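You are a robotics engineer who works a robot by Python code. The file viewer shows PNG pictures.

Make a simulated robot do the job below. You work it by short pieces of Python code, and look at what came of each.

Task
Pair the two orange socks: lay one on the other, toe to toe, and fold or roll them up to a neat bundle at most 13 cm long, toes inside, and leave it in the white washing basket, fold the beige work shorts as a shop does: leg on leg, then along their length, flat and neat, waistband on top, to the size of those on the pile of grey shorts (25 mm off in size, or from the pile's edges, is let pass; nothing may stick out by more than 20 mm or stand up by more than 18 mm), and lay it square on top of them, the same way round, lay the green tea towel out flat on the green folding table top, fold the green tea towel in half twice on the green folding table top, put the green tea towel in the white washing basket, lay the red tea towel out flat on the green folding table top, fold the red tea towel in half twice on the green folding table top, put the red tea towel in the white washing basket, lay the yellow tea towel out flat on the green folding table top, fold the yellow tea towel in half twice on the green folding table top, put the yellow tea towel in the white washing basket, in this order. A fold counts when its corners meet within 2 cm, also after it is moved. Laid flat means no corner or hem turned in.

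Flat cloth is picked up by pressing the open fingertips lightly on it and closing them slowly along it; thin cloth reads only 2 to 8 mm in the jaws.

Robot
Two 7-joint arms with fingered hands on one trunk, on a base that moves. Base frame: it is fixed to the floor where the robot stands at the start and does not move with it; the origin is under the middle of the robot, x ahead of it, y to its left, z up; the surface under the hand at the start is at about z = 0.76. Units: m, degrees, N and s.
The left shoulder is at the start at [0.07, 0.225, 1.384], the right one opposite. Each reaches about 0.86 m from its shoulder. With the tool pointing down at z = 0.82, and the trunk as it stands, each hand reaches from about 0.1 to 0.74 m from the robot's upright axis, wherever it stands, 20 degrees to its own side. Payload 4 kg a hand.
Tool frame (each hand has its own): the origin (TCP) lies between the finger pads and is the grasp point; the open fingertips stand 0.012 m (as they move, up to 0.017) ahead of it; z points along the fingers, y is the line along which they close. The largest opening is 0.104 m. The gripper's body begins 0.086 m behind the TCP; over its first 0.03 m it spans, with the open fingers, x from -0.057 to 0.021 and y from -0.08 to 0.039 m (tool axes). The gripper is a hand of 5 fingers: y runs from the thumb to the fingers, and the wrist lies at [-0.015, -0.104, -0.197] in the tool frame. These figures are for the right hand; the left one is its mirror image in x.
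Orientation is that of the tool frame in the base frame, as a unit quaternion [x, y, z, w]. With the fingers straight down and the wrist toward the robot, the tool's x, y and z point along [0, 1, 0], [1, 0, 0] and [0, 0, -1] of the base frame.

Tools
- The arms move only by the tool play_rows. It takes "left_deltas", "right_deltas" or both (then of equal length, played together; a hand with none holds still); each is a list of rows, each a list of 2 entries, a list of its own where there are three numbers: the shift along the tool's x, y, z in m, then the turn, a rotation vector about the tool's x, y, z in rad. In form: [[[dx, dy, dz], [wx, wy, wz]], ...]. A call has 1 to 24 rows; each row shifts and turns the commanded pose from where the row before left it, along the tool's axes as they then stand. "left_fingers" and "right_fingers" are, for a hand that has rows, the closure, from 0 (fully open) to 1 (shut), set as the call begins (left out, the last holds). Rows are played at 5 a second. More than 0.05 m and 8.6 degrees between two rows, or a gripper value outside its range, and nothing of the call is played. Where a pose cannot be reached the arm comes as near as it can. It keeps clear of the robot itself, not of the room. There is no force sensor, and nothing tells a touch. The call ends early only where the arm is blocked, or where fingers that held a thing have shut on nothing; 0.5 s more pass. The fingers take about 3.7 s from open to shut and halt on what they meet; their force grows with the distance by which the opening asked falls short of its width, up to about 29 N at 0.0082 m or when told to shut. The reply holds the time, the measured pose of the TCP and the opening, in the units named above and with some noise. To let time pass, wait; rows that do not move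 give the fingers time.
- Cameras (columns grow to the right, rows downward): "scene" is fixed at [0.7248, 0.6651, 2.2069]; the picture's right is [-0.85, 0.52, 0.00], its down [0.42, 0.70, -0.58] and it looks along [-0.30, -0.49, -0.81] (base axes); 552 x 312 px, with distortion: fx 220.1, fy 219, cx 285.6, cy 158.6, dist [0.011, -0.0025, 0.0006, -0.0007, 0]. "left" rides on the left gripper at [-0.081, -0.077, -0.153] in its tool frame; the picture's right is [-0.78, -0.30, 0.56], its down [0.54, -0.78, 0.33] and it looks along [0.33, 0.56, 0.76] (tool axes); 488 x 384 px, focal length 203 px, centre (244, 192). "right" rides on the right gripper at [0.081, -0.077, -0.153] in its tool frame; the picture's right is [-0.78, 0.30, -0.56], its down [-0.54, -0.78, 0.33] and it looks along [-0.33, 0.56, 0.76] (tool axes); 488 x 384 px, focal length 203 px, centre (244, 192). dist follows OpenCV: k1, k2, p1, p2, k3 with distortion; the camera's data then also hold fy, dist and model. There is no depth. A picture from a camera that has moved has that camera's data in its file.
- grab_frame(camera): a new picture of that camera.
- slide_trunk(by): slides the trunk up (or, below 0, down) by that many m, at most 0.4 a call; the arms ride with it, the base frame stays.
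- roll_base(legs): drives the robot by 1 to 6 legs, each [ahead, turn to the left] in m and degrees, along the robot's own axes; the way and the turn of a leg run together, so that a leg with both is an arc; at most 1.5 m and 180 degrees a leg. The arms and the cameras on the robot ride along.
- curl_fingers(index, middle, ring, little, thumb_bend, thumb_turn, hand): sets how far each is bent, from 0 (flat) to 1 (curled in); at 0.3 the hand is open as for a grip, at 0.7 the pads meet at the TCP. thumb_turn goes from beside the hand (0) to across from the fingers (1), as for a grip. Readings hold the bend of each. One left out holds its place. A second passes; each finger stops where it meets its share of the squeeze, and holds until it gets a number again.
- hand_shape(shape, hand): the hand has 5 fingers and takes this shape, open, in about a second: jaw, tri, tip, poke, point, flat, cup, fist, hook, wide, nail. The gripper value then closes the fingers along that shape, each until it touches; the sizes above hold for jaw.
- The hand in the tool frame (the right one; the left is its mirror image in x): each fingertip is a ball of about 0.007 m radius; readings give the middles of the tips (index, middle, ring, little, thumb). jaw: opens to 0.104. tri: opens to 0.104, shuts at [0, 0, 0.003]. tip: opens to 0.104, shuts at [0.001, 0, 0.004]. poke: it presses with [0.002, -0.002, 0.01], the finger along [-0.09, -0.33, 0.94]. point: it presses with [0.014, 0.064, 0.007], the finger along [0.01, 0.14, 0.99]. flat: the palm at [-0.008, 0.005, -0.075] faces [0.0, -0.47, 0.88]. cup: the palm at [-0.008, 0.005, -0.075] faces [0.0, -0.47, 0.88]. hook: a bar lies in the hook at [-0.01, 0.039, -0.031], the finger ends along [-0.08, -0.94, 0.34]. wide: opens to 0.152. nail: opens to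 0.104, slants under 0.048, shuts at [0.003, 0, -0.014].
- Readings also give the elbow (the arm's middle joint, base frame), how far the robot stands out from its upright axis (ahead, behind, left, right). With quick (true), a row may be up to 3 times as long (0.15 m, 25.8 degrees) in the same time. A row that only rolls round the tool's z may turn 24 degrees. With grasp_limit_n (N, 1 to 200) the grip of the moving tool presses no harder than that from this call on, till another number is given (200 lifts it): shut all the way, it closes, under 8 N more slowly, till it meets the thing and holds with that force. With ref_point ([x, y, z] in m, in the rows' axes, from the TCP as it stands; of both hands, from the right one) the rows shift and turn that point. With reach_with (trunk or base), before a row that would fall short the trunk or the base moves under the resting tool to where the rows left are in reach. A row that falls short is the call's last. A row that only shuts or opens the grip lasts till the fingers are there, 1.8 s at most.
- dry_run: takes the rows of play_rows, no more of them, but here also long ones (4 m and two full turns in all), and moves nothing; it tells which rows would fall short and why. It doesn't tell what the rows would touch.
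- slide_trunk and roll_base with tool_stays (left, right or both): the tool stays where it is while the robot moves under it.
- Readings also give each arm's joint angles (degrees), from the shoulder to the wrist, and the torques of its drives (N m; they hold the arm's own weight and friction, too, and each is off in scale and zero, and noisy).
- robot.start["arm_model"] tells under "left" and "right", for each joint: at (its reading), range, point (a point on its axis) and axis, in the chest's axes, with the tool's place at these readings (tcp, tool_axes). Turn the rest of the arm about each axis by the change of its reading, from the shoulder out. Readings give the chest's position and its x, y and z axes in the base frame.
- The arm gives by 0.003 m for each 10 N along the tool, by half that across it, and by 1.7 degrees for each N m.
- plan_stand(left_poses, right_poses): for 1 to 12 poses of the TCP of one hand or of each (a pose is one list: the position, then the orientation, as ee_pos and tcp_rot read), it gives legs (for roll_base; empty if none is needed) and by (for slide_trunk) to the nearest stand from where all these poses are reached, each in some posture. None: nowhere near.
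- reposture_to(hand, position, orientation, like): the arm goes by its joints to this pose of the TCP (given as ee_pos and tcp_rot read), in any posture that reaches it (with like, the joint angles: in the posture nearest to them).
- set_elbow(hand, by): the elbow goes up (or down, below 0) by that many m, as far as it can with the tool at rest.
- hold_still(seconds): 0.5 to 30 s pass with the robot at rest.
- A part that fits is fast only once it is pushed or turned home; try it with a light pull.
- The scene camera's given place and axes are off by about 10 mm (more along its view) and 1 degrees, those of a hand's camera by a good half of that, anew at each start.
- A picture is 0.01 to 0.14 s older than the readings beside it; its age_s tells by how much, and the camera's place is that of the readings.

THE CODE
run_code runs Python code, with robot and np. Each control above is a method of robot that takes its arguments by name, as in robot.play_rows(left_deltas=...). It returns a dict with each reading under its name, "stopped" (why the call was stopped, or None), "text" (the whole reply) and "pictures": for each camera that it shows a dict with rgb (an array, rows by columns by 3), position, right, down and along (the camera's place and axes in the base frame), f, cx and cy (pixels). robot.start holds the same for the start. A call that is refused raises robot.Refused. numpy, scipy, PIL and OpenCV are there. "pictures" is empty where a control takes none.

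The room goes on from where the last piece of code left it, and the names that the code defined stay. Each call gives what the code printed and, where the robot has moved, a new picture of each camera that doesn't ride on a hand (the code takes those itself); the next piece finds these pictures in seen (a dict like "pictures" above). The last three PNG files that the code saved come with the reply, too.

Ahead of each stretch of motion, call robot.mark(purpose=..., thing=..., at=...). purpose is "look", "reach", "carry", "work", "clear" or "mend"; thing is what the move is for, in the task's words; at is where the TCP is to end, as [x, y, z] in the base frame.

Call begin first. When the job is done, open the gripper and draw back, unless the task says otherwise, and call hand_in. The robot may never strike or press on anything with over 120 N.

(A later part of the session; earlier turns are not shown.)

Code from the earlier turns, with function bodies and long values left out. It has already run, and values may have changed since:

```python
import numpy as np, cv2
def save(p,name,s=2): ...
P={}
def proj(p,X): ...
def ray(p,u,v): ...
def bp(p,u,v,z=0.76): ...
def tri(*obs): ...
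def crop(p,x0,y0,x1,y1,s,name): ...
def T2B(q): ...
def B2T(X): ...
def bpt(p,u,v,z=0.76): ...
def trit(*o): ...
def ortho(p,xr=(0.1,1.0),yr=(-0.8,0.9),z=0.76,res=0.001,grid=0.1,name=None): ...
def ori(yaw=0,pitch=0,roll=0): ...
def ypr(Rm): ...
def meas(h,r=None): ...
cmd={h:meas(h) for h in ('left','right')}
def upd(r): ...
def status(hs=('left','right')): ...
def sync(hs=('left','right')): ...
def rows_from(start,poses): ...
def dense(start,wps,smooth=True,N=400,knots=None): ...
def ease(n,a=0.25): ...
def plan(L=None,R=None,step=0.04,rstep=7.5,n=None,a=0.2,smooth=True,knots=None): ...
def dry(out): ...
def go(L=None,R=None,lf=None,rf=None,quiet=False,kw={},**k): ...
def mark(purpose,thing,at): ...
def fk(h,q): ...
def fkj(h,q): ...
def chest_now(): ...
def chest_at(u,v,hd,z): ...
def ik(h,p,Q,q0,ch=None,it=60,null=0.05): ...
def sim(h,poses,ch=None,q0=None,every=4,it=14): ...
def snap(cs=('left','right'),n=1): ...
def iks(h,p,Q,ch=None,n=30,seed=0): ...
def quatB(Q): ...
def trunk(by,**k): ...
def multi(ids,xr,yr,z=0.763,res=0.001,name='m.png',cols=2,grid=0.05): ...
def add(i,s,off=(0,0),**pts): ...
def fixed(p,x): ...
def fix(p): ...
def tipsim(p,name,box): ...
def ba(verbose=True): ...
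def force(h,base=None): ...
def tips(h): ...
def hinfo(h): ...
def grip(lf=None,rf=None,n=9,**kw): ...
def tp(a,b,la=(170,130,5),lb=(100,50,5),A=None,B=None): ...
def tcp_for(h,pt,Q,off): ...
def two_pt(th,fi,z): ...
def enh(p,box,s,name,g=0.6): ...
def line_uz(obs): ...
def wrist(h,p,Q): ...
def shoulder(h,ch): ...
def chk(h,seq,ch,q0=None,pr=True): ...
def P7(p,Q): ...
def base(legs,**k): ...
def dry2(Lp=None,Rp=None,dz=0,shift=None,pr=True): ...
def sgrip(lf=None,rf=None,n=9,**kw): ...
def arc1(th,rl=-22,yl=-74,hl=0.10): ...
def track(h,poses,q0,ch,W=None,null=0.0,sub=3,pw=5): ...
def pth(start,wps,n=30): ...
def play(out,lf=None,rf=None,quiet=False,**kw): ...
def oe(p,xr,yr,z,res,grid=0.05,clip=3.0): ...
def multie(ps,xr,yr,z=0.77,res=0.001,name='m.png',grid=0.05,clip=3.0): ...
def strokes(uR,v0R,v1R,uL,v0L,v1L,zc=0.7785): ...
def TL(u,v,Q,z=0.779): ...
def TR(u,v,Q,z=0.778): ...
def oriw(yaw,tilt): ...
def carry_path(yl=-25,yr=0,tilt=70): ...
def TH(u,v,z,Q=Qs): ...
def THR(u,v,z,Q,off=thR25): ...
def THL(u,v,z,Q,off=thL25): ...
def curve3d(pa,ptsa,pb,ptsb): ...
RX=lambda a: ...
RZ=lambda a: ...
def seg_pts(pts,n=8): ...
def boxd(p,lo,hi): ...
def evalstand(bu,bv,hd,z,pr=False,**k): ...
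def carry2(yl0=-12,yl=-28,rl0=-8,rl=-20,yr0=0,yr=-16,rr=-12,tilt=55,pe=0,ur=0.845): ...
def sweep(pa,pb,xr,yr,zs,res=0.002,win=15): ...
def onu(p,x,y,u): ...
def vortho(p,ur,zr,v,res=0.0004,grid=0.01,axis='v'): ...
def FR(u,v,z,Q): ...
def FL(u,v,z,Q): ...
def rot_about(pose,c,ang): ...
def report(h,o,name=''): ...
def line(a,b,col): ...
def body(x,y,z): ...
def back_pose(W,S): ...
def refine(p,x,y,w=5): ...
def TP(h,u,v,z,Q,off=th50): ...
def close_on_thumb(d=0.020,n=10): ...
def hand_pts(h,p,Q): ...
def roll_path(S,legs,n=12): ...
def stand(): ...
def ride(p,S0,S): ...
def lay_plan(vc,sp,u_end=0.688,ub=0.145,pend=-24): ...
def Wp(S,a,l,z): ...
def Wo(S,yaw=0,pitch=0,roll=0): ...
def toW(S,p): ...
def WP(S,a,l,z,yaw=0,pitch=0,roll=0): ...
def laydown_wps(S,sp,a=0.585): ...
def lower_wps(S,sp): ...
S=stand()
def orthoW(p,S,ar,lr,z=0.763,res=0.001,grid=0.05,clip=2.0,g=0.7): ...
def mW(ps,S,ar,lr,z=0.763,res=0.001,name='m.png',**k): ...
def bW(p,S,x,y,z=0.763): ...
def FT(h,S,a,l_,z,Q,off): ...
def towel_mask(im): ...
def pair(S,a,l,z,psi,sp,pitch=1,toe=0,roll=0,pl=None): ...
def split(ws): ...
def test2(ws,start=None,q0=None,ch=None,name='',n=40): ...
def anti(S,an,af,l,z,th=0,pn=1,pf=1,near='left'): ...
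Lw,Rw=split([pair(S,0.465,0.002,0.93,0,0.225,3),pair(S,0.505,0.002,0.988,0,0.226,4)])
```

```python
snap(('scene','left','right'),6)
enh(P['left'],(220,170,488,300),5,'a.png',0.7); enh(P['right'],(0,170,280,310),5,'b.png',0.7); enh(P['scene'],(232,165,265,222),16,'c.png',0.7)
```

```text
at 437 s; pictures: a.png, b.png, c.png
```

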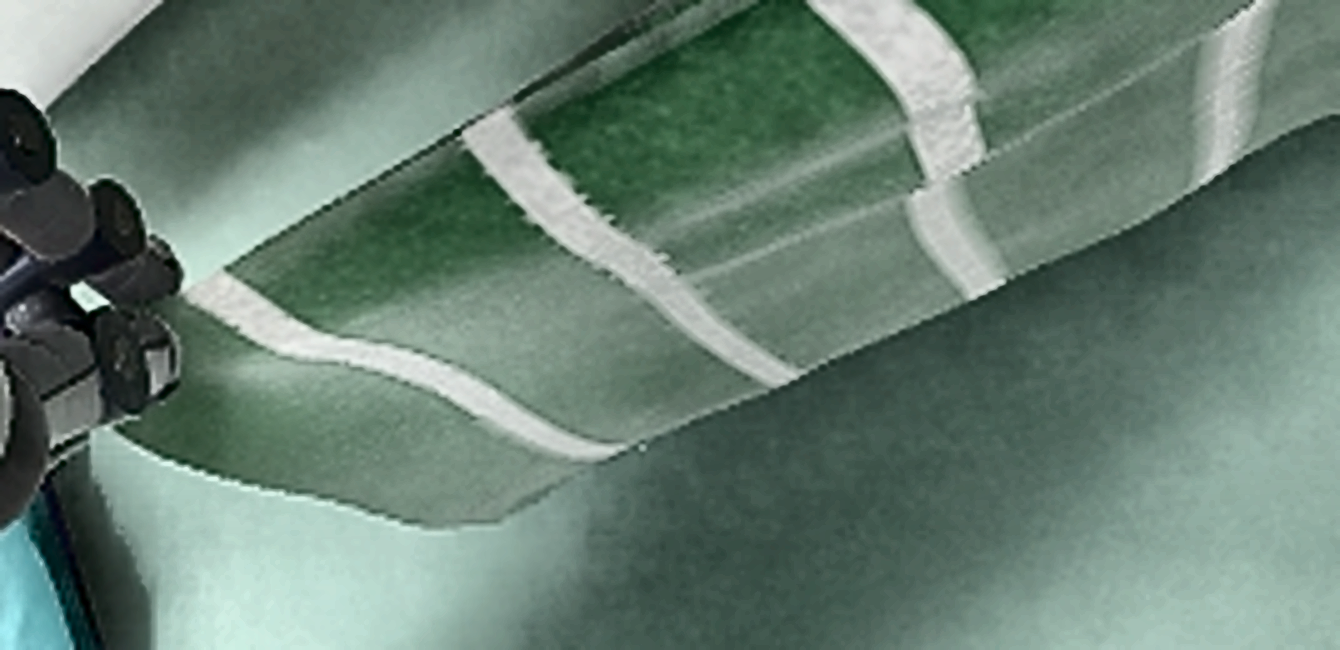

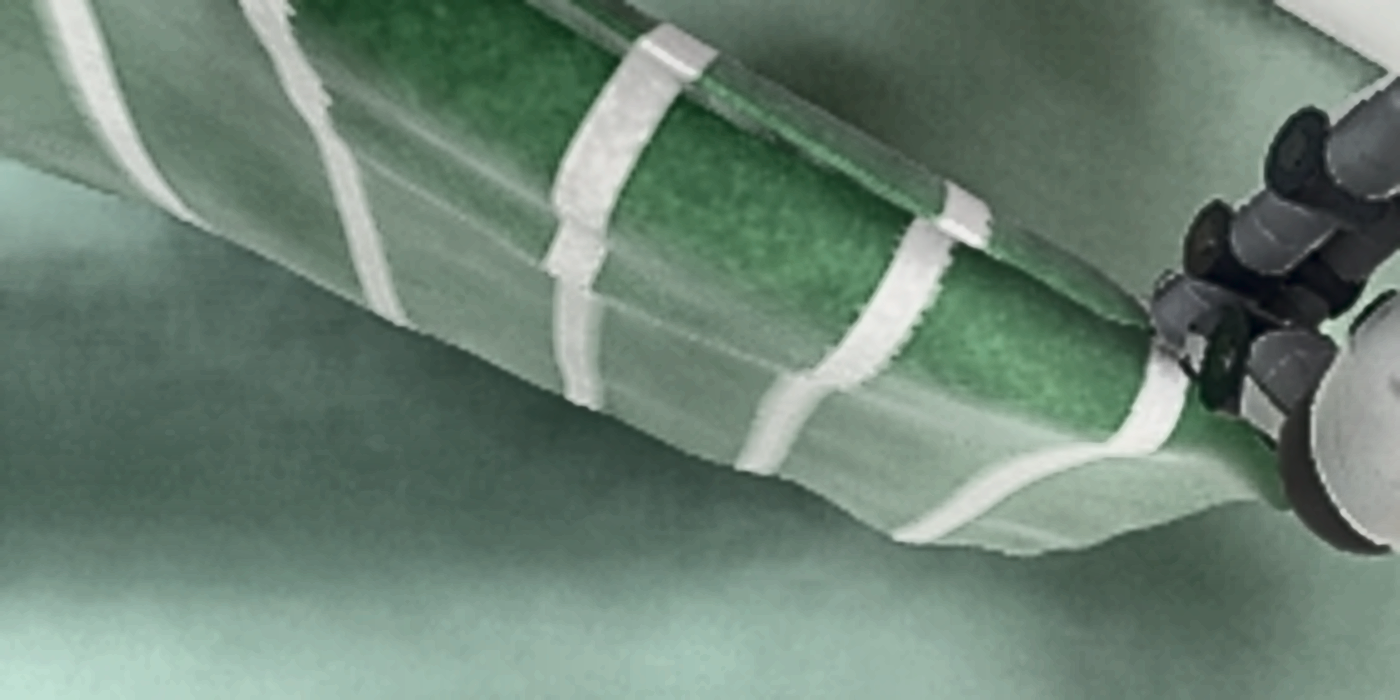

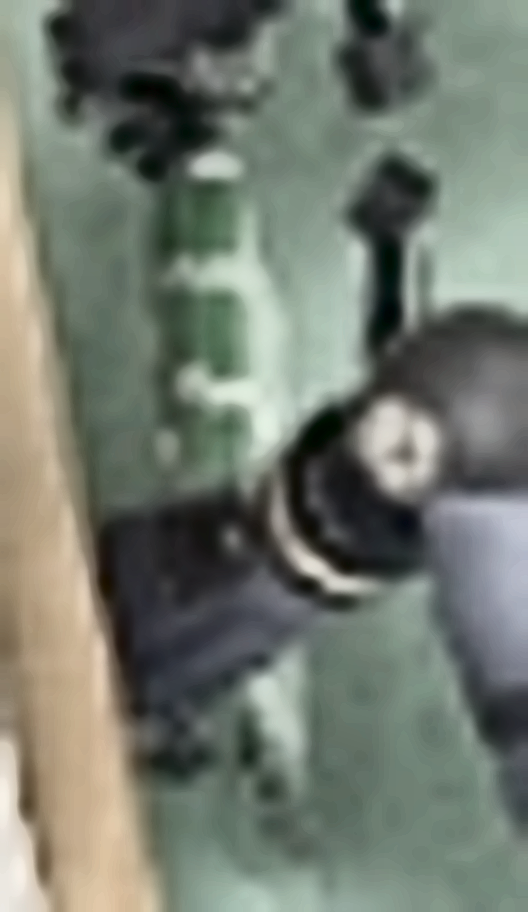

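```python
Lw,Rw=split([pair(S,0.478,0.0,0.962,0,0.226,5),pair(S,0.39,-0.003,0.872,0,0.226,8),pair(S,0.300,-0.005,0.784,0,0.226,13)])
o=plan(L=Lw,R=Rw,step=0.02)
if dry2(o['left'],o['right']):
    mark('work','green tea towel',Lw[-1][0]); play(o)
    snap(('scene','left','right'),3)
    save(P['left'],'a.png'); save(P['right'],'b.png'); mW([P['left'],P['right'],P['scene']],S,(0.2,0.6),(-0.2,0.2),res=0.0008)
```

```text
every row is in reach
left T [0.429  0.2654 0.7856] ypr [-8.6 13.2 -0.1] err mm [ 0.2 -0.7  1.6] gap 0.0 elbow [0.287 0.613 0.972] q [6.8, 41.2, -79.4, 129.9, -36.3, -84.2, 85.0]
right T [0.3925 0.0438 0.7858] ypr [-9.2 13.   0.4] err mm [-0.3  0.8  1.8] gap 0.0 elbow [ 0.063 -0.201  0.963] q [-14.2, 37.1, -56.3, 130.8, -39.4, -71.3, 71.1]
 t 441.5 base [0.1634, 0.1728, -23.8] chest [0.1156 0.2072 1.231 ] stopped None
at 442 s; pictures: scene, a.png, b.png, m.png
```

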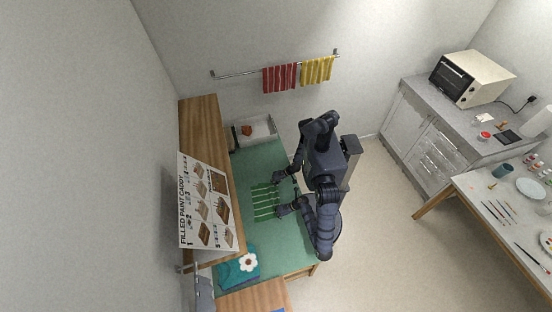

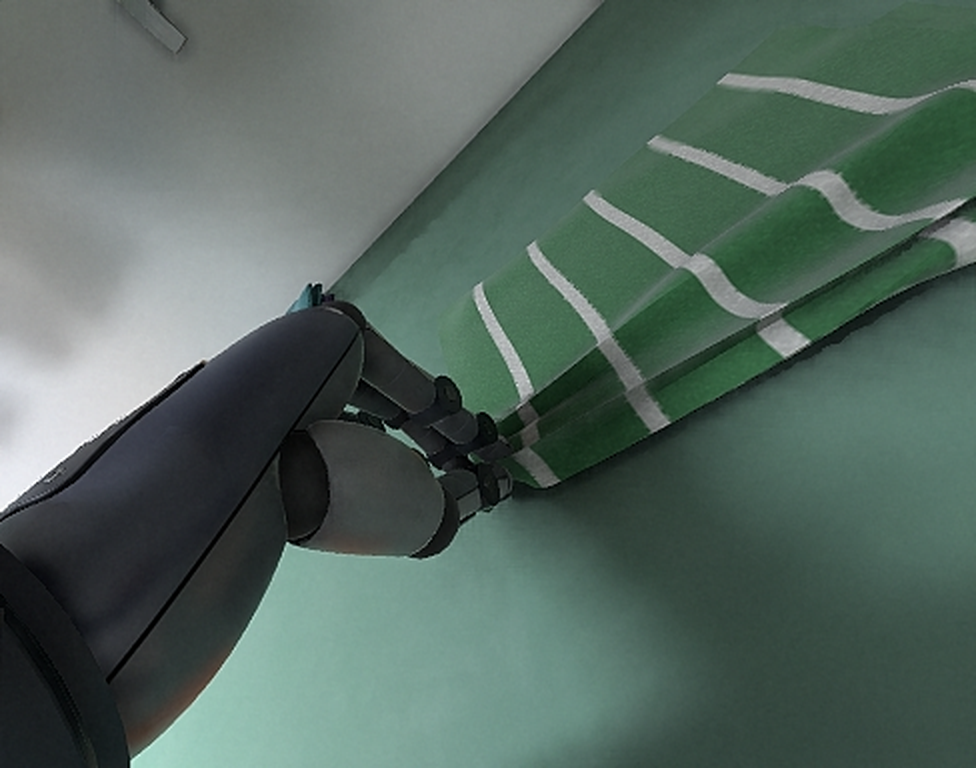

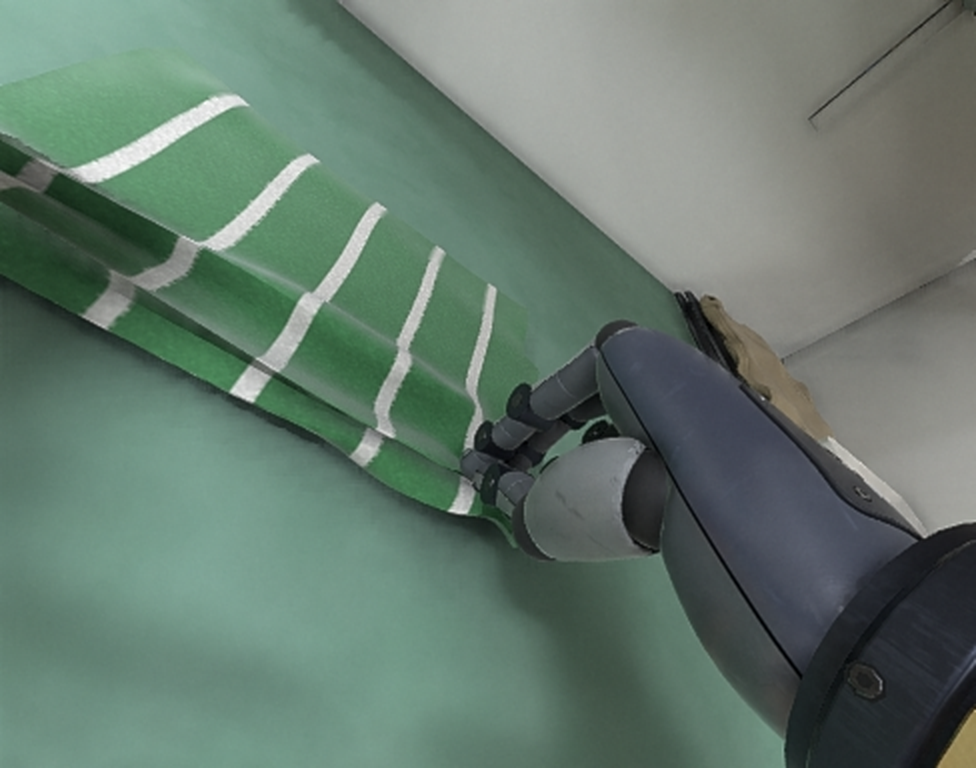

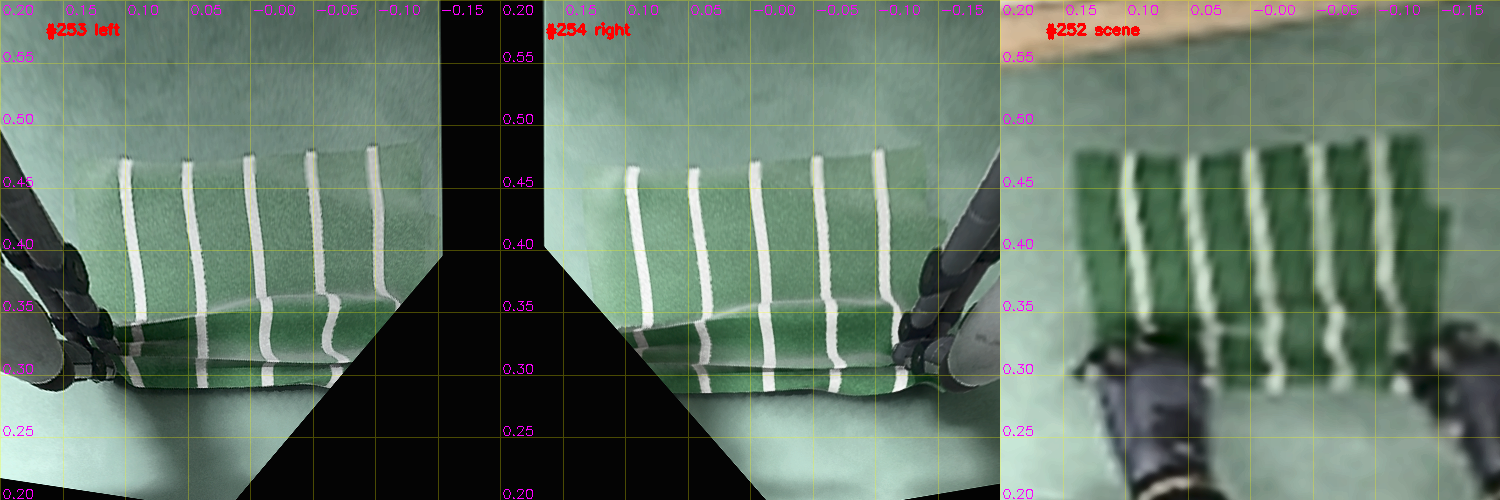

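```python
snap(('scene','left','right'),6)
enh(P['left'],(200,0,488,260),4,'a.png',0.7); enh(P['right'],(0,10,290,290),4,'b.png',0.7); mW([P['scene']],S,(0.22,0.54),(-0.2,0.2),res=0.0004,clip=0,g=0.9)
```

```text
at 442 s; pictures: a.png, b.png, m.png
```

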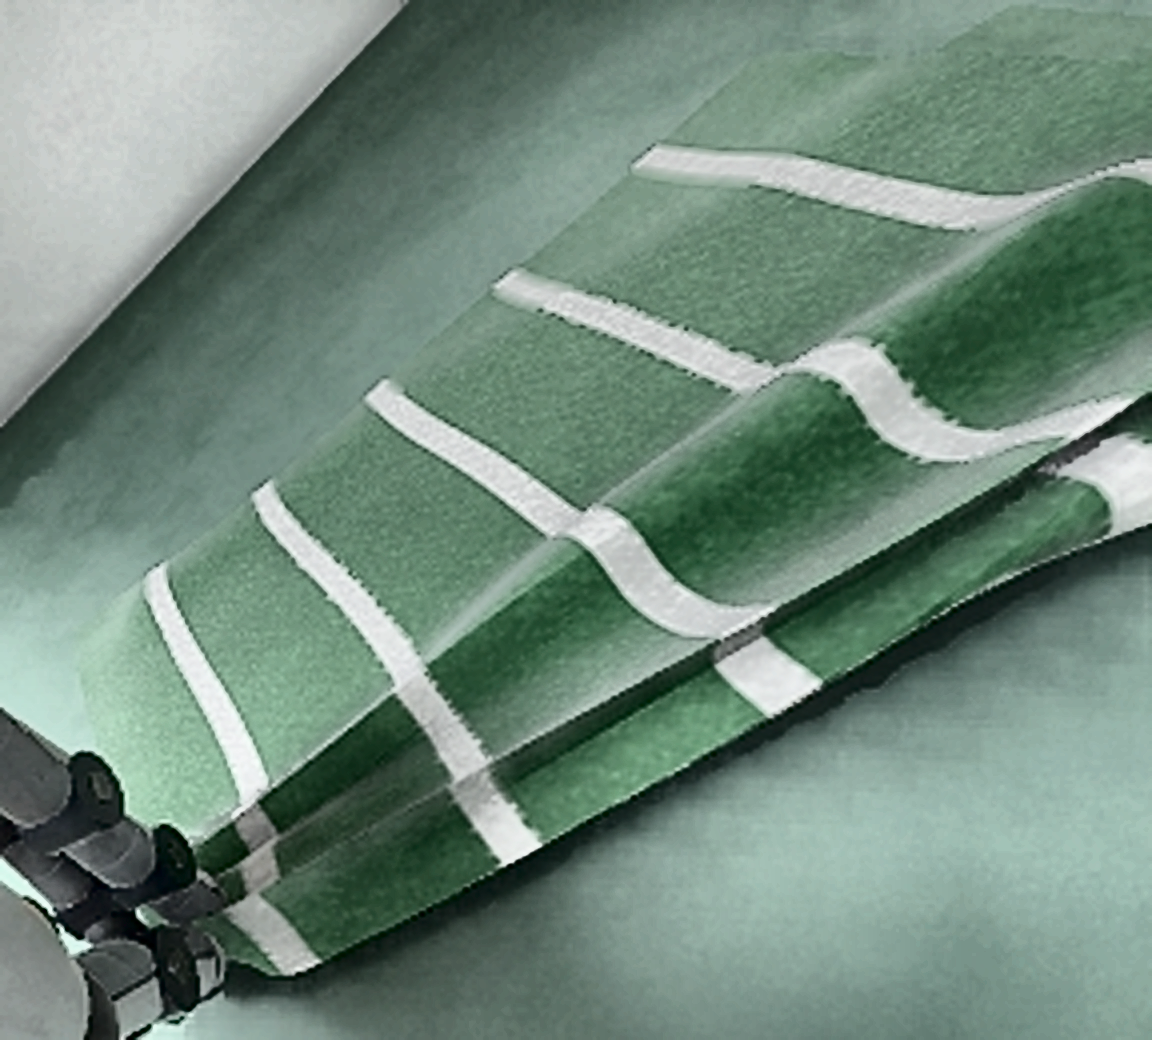

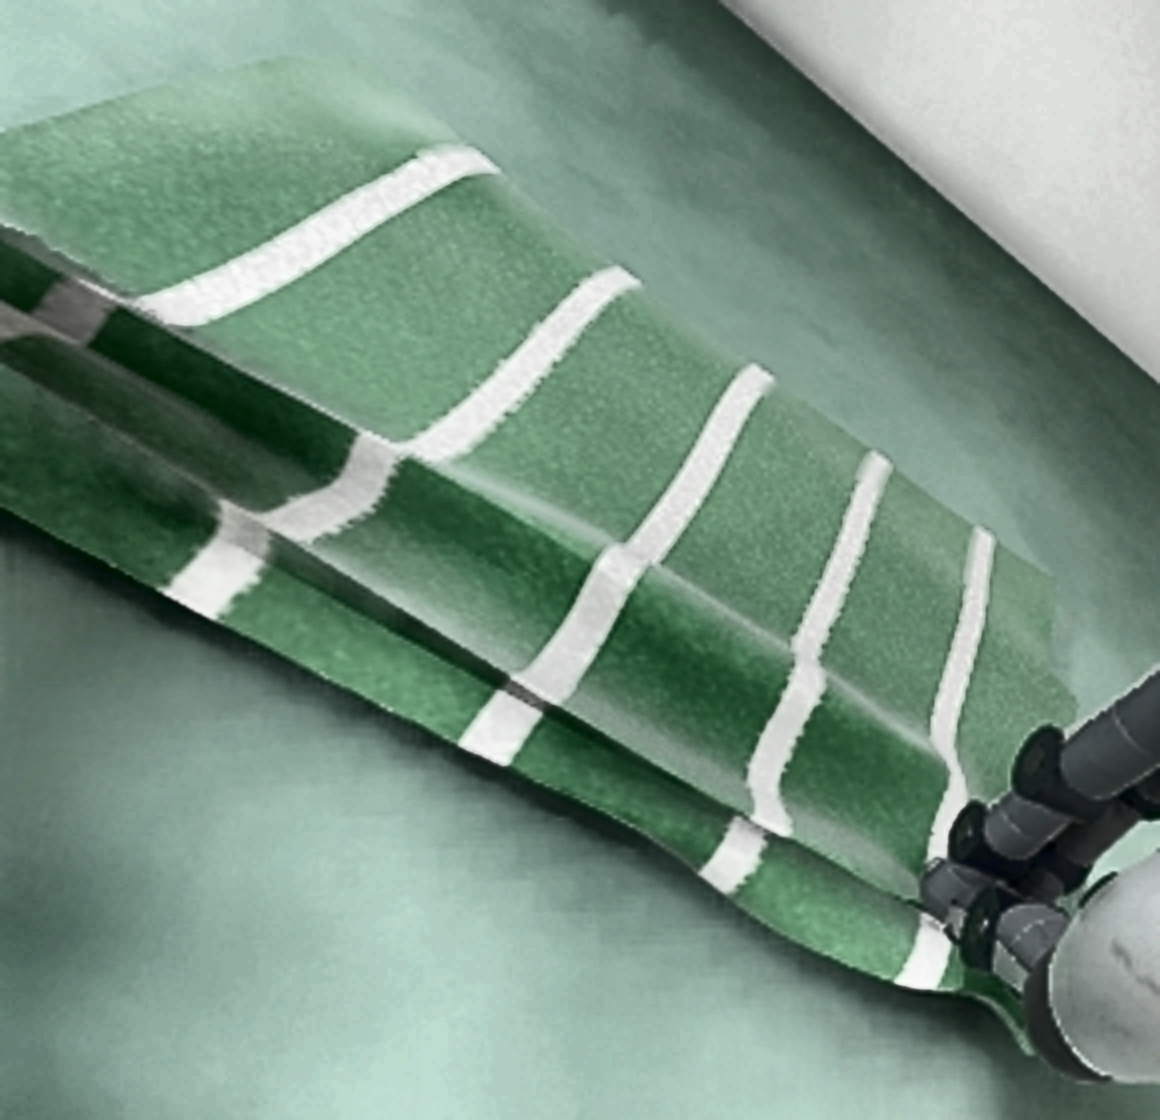

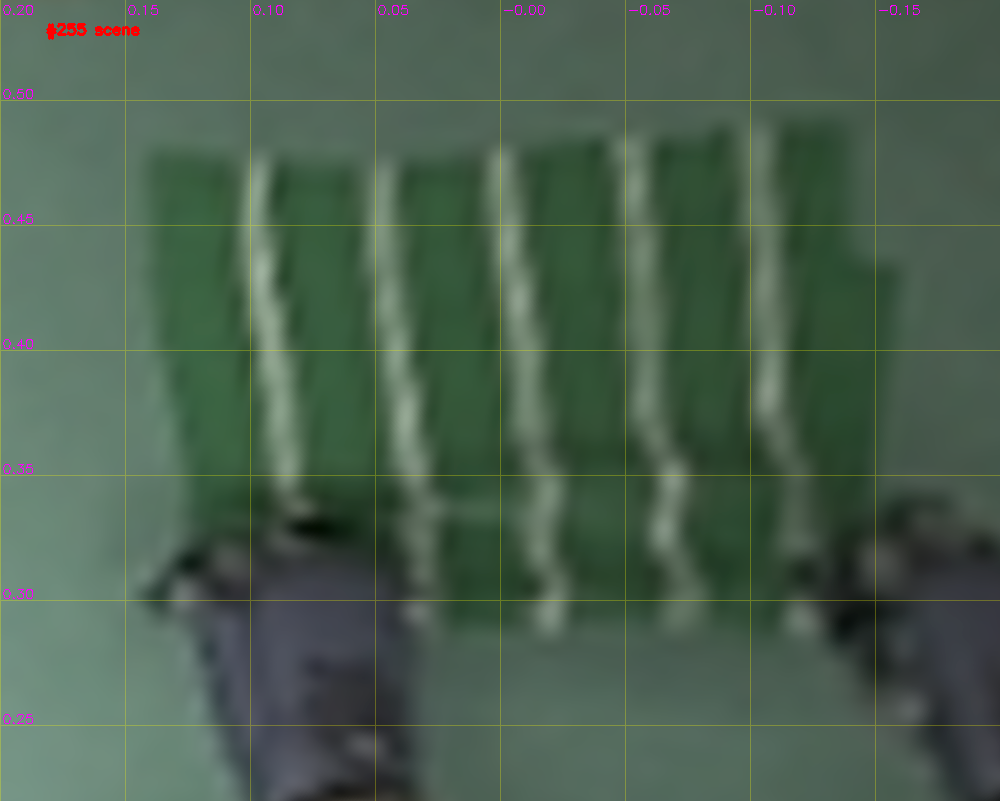

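```python
S_old=S.copy()
mark('work','green tea towel',ride(cmd['left'][0],S,roll_path(S,[(-0.05,-4.5)])[-1]))
base([[-0.05,-4.5]]); S1=stand(); print(S1)
snap(('scene','left','right'),5)
enh(P['left'],(200,0,488,260),4,'a.png',0.7); enh(P['right'],(0,10,290,290),4,'b.png',0.7); mW([P['scene']],S,(0.2,0.52),(-0.22,0.18),res=0.0004,clip=0,g=0.9)
print([toW(S,meas(h)[0]) for h in cmd])
```

```text
left T [0.3841 0.2505 0.7848] ypr [-13.5  13.   -0.3] err mm [0. 0. 0.] gap 0.0 elbow [0.27  0.61  0.973] q [6.9, 41.5, -79.3, 130.0, -35.8, -83.6, 84.9]
right T [0.3299 0.0325 0.7856] ypr [-13.7  13.    0.4] err mm [0. 0. 0.] gap 0.0 elbow [-0.018 -0.185  0.963] q [-14.2, 37.1, -56.3, 130.9, -39.4, -71.3, 71.1]
 t 443.0 base [0.1201, 0.1902, -28.1] chest [0.0673 0.217  1.2309] stopped None
base T [0.0694 0.214 ] -13.8
[  0.0673   0.217  -13.6822]
[array([0.2583, 0.0855, 0.7848]), array([ 0.2395, -0.1384,  0.7856])]
at 443 s; pictures: scene, a.png, b.png, m.png
```

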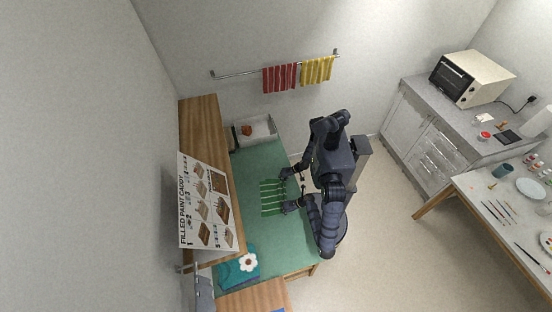

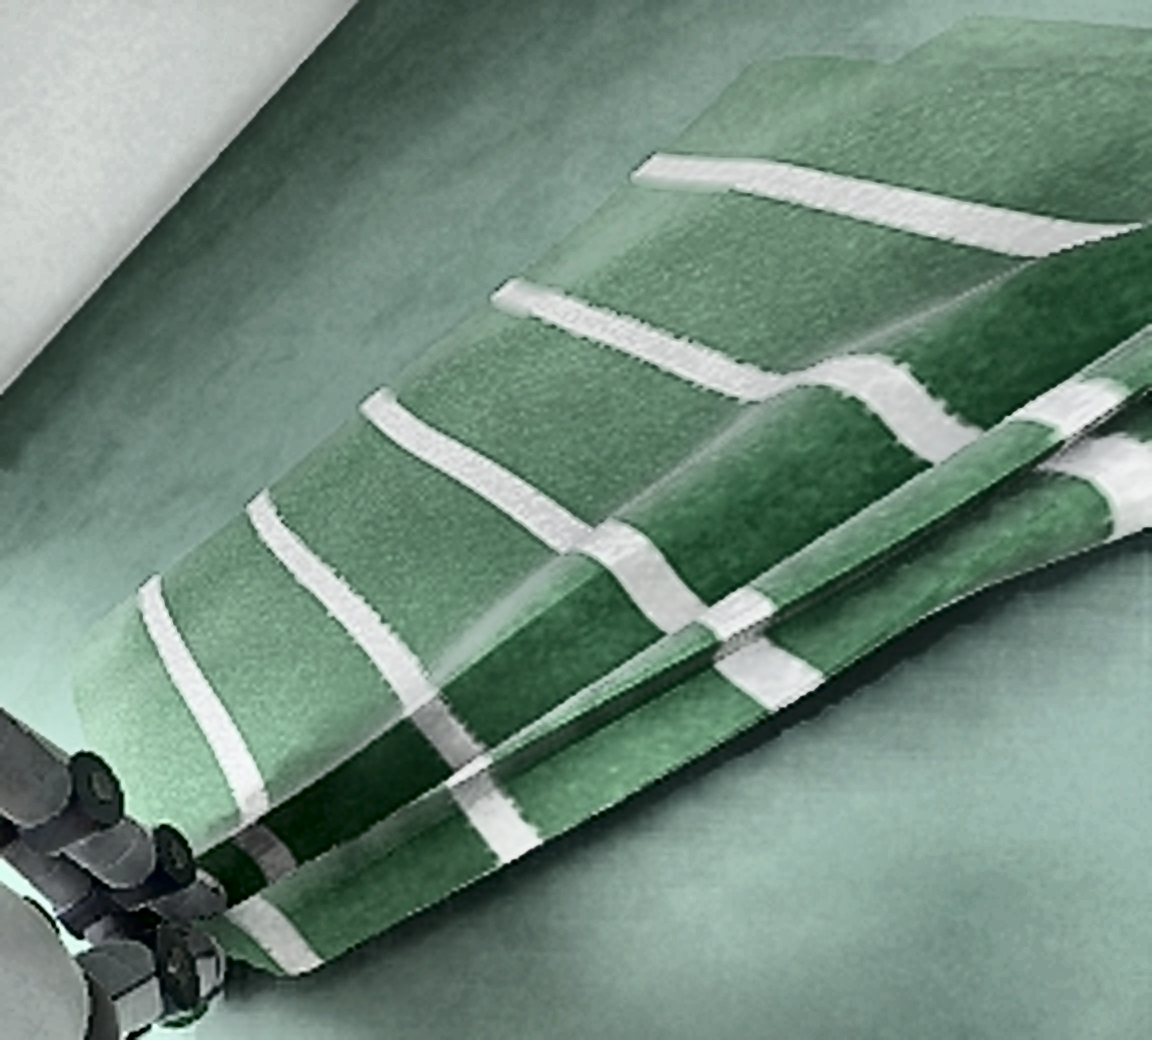

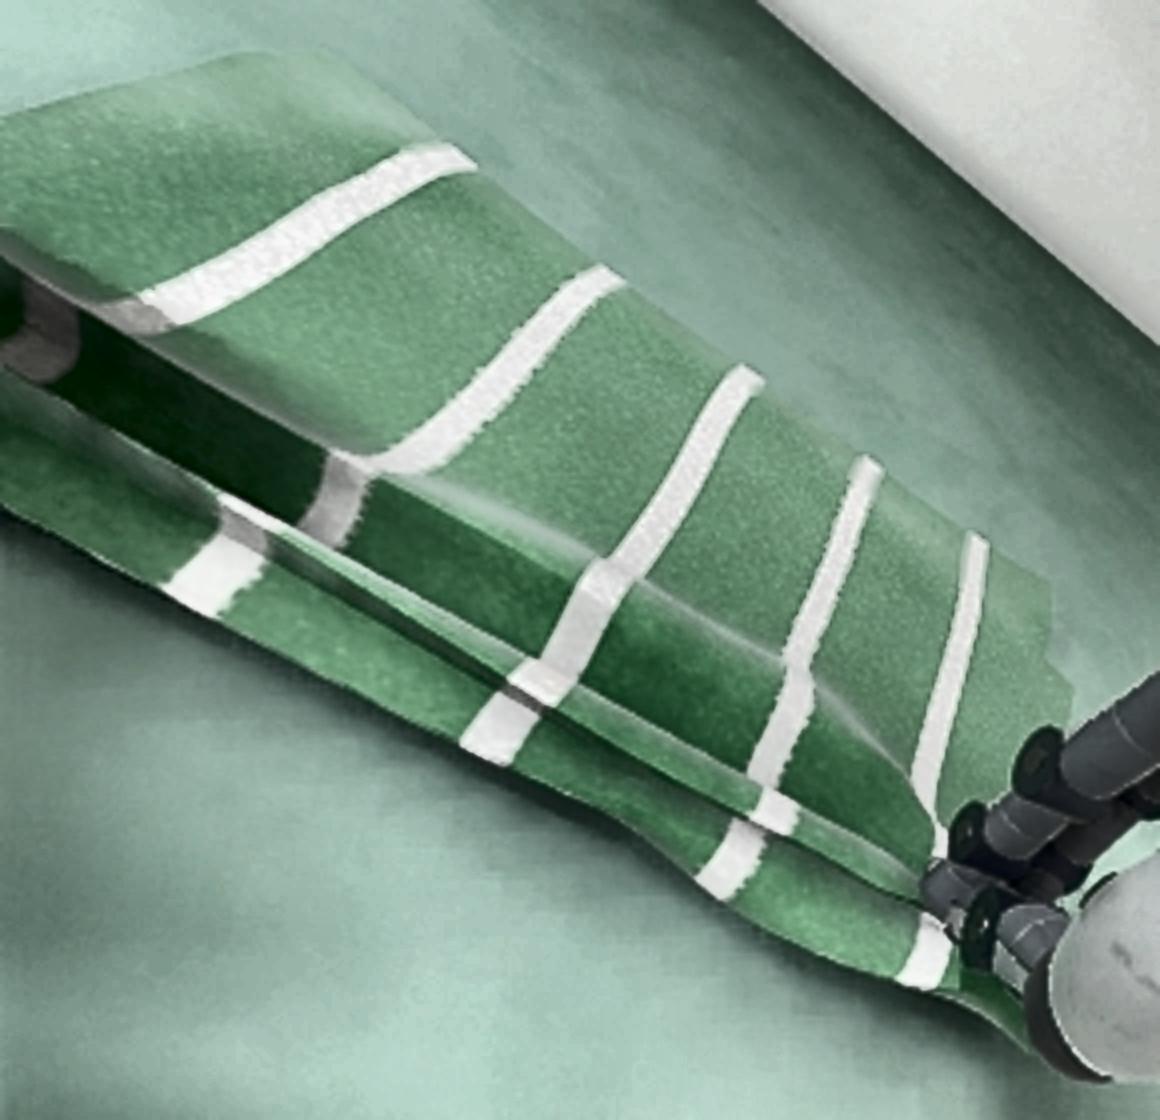

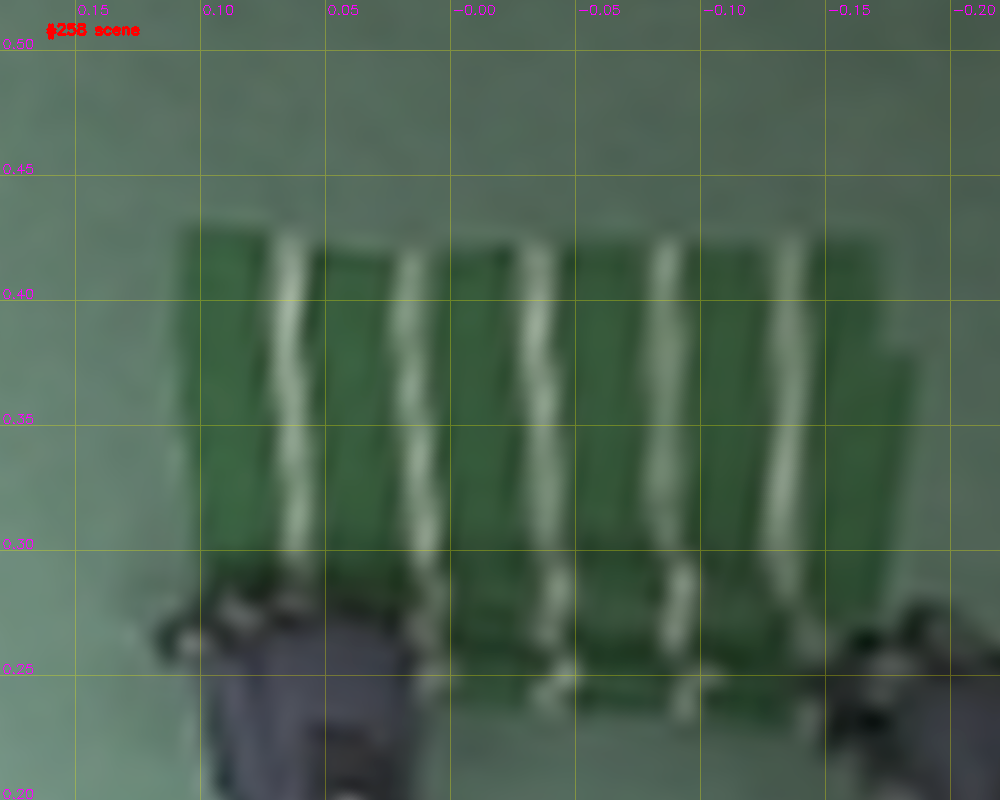

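```python
S=S1.copy()
print([toW(S,meas(h)[0]) for h in cmd])
for a_,pl,pr in ((0.30,25,50),(0.33,25,50),(0.36,30,60)):
    Lw=[WP(S,a_,0.108,0.795,0,pl)]; Rw=[WP(S,a_,-0.118,0.795,0,pr)]
    o=plan(L=Lw,R=Rw,rstep=5); dry2(o['left'],o['right']); test2([(Lw[0],Rw[0])])
```

```text
[array([0.2999, 0.1075, 0.7848]), array([ 0.2988, -0.1172,  0.7856])]
   every row is in reach
    l err 0.000 mg 14(j4) q_end [4, 42, -83, 127, -54, -83, 91] elb [0.26 0.61 0.97] wr [0.21 0.31 0.93] | tow 0.896 shelf 0.406 bask 0.694 zmin 0.93
    r err 0.000 mg 13(j4) q_end [-19, 36, -64, 110, -97, -71, 110] elb [-0.04 -0.17  0.96] wr [0.12 0.07 0.84] | tow 0.419 shelf 0.501 bask 0.355 zmin 0.84
   every row is in reach
    l err 0.000 mg 14(j4) q_end [7, 41, -81, 126, -49, -81, 90] elb [0.27 0.61 0.97] wr [0.24 0.3  0.93] | tow 0.896 shelf 0.406 bask 0.691 zmin 0.93
    r err 0.000 mg 13(j4) q_end [-16, 35, -62, 110, -94, -68, 109] elb [-0.03 -0.17  0.96] wr [0.14 0.06 0.84] | tow 0.419 shelf 0.500 bask 0.355 zmin 0.84
   every row is in reach
    l err 0.000 mg 14(j4) q_end [9, 40, -80, 121, -53, -78, 93] elb [0.28 0.6  0.97] wr [0.26 0.3  0.91] | tow 0.896 shelf 0.401 bask 0.685 zmin 0.91
    r err 0.000 mg 14(j4) q_end [-11, 32, -63, 100, -103, -71, 118] elb [-0.   -0.16  0.95] wr [0.17 0.06 0.8 ] | tow 0.419 shelf 0.501 bask 0.350 zmin 0.80
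at 443 s; pictures: scene
```

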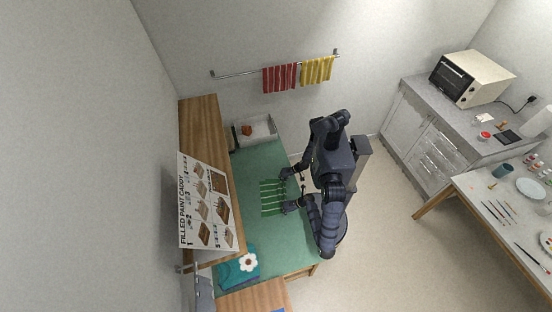

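```python
Lw=[WP(S,0.30,0.109,0.797,0,26)]; Rw=[WP(S,0.298,-0.118,0.797,0,50)]
mark('work','green tea towel',Rw[0][0])
go(L=Lw,R=Rw,rstep=5)
snap(('scene','left','right'),5)
save(P['left'],'a.png'); save(P['right'],'b.png'); mW([P['scene']],S,(0.24,0.56),(-0.2,0.2),res=0.0004,clip=0,g=0.9)
```

```text
left T [0.3837 0.2511 0.7976] ypr [-13.5  26.1   0.1] err mm [-0.9 -0.8  0.6] gap 0.0 elbow [0.251 0.613 0.971] q [3.1, 41.4, -83.1, 126.8, -55.7, -83.2, 91.0]
right T [0.3283 0.0333 0.7978] ypr [-13.6  50.    0.5] err mm [-0.6  1.4  0.8] gap 0.0 elbow [-0.044 -0.171  0.965] q [-19.6, 35.7, -63.9, 110.8, -97.5, -70.0, 109.6]
 t 445.5 base [0.1201, 0.1902, -28.1] chest [0.0661 0.2171 1.2306] stopped None
at 446 s; pictures: scene, a.png, b.png, m.png
```

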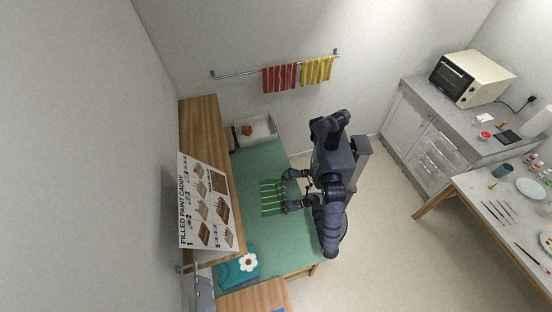

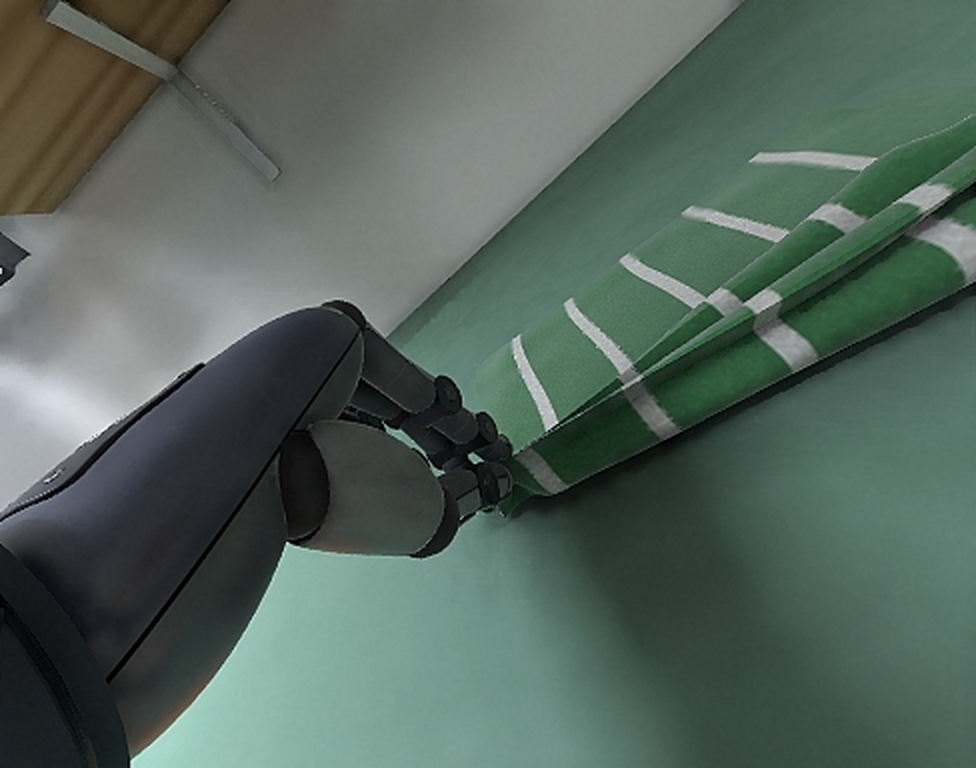

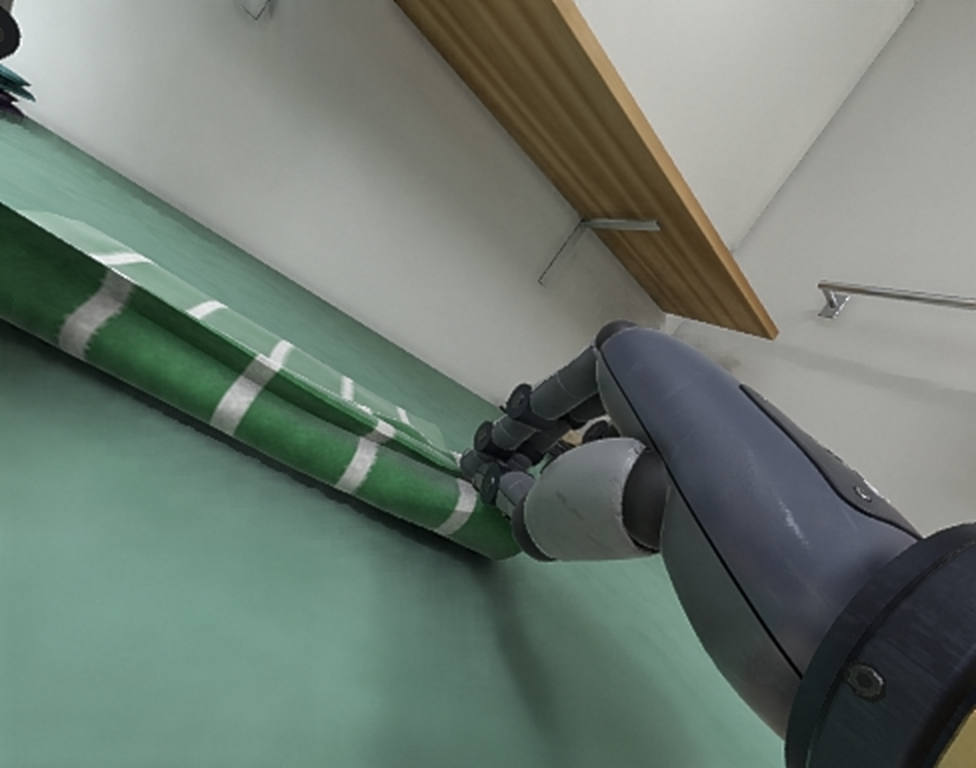

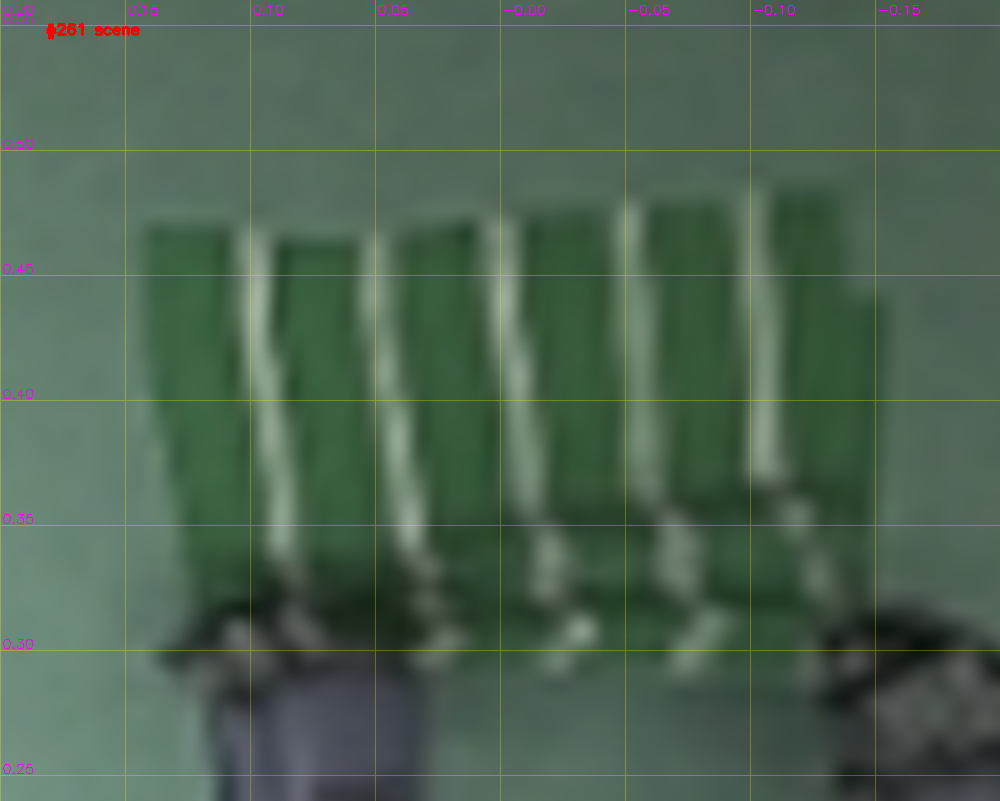

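```python
Lw=[WP(S,0.298,0.109,0.785,0,26)]; Rw=[WP(S,0.294,-0.118,0.786,0,32)]
mark('clear','green tea towel',Wp(S,0.30,-0.13,0.86))
go(L=Lw,R=Rw,rstep=6,quiet=True)
sgrip(0.66,0.66,n=6)
Lw=[WP(S,0.283,0.113,0.805,0,24),WP(S,0.30,0.125,0.86,-5,8)]; Rw=[WP(S,0.28,-0.122,0.806,0,28),WP(S,0.31,-0.14,0.86,8,8)]
o=plan(L=Lw,R=Rw,step=0.02,rstep=6); dry2(o['left'],o['right']); play(o)
snap(('scene','left','right'),5)
save(P['left'],'a.png'); save(P['right'],'b.png'); mW([P['left'],P['right'],P['scene']],S,(0.24,0.56),(-0.2,0.2),res=0.0007)
```

```text
left hand would fall short: row 5, 6, 7 (row 5: the arm would meet the robot's body; short by 0.005 m and 1.0 degrees; the last pose is in reach with the trunk moved by 0.05 m; with reach_with the robot looks for a place from which the rows are in reach)
   right hand would fall short: row 5, 6, 7 (row 5: joint 4 at its end (1 is at the shoulder); short by 0.005 m and 2.0 degrees; the last pose is in reach with the trunk moved by 0.05 m; with reach_with the robot looks for a place from which the rows are in reach
   NOTE ["left hand out of reach, approached as far as the arm can: row 5 (row 5: the arm would meet the robot's body; short by 0.005 m and 1.0 degrees)", 'right hand out of reach, approached as far as the arm can: row 5 (row 5: joint 4 at its end (1 is at the shoulder); short by 0.005 m and 2.0 degrees)']
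left T [0.3737 0.2664 0.8428] ypr [-17.   14.1   0.2] err mm [-14.6  -1.2 -17.2] gap 0.036 elbow [0.274 0.631 0.992] q [7.2, 46.7, -79.7, 142.1, -35.6, -87.5, 79.1]
right T [0.3169 0.0209 0.848 ] ypr [-8.3 15.  -0.5] err mm [-18.4  13.2 -12. ] gap 0.0352 elbow [-0.029 -0.212  0.987] q [-16.6, 43.3, -54.0, 143.4, -36.9, -73.0, 64.0]
 t 450.5 base [0.1201, 0.1902, -28.1] chest [0.066  0.2171 1.2308] stopped None
Traceback (most recent call last):
  File "code183", line 7, in <module>
    o=plan(L=Lw,R=Rw,step=0.02,rstep=6); dry2(o['left'],o['right']); play(o)
                                                                     ~~~~^^^
  File "code71", line 16, in play
    status(); sync(out.keys()); raise RuntimeError('move fell short: %s'%r['stopped'])
                                ^^^^^^^^^^^^^^^^^^^^^^^^^^^^^^^^^^^^^^^^^^^^^^^^^^^^^^
RuntimeError: move fell short: None
at 450 s; pictures: scene
```

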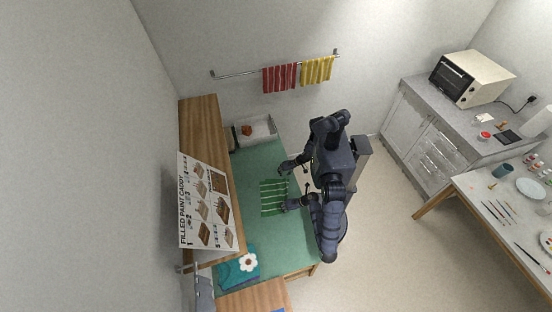

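```python
snap(('scene','left','right'),5)
save(P['left'],'a.png'); save(P['right'],'b.png'); mW([P['left'],P['right'],P['scene']],S,(0.24,0.56),(-0.2,0.2),res=0.0007)
```

```text
at 450 s; pictures: a.png, b.png, m.png
```

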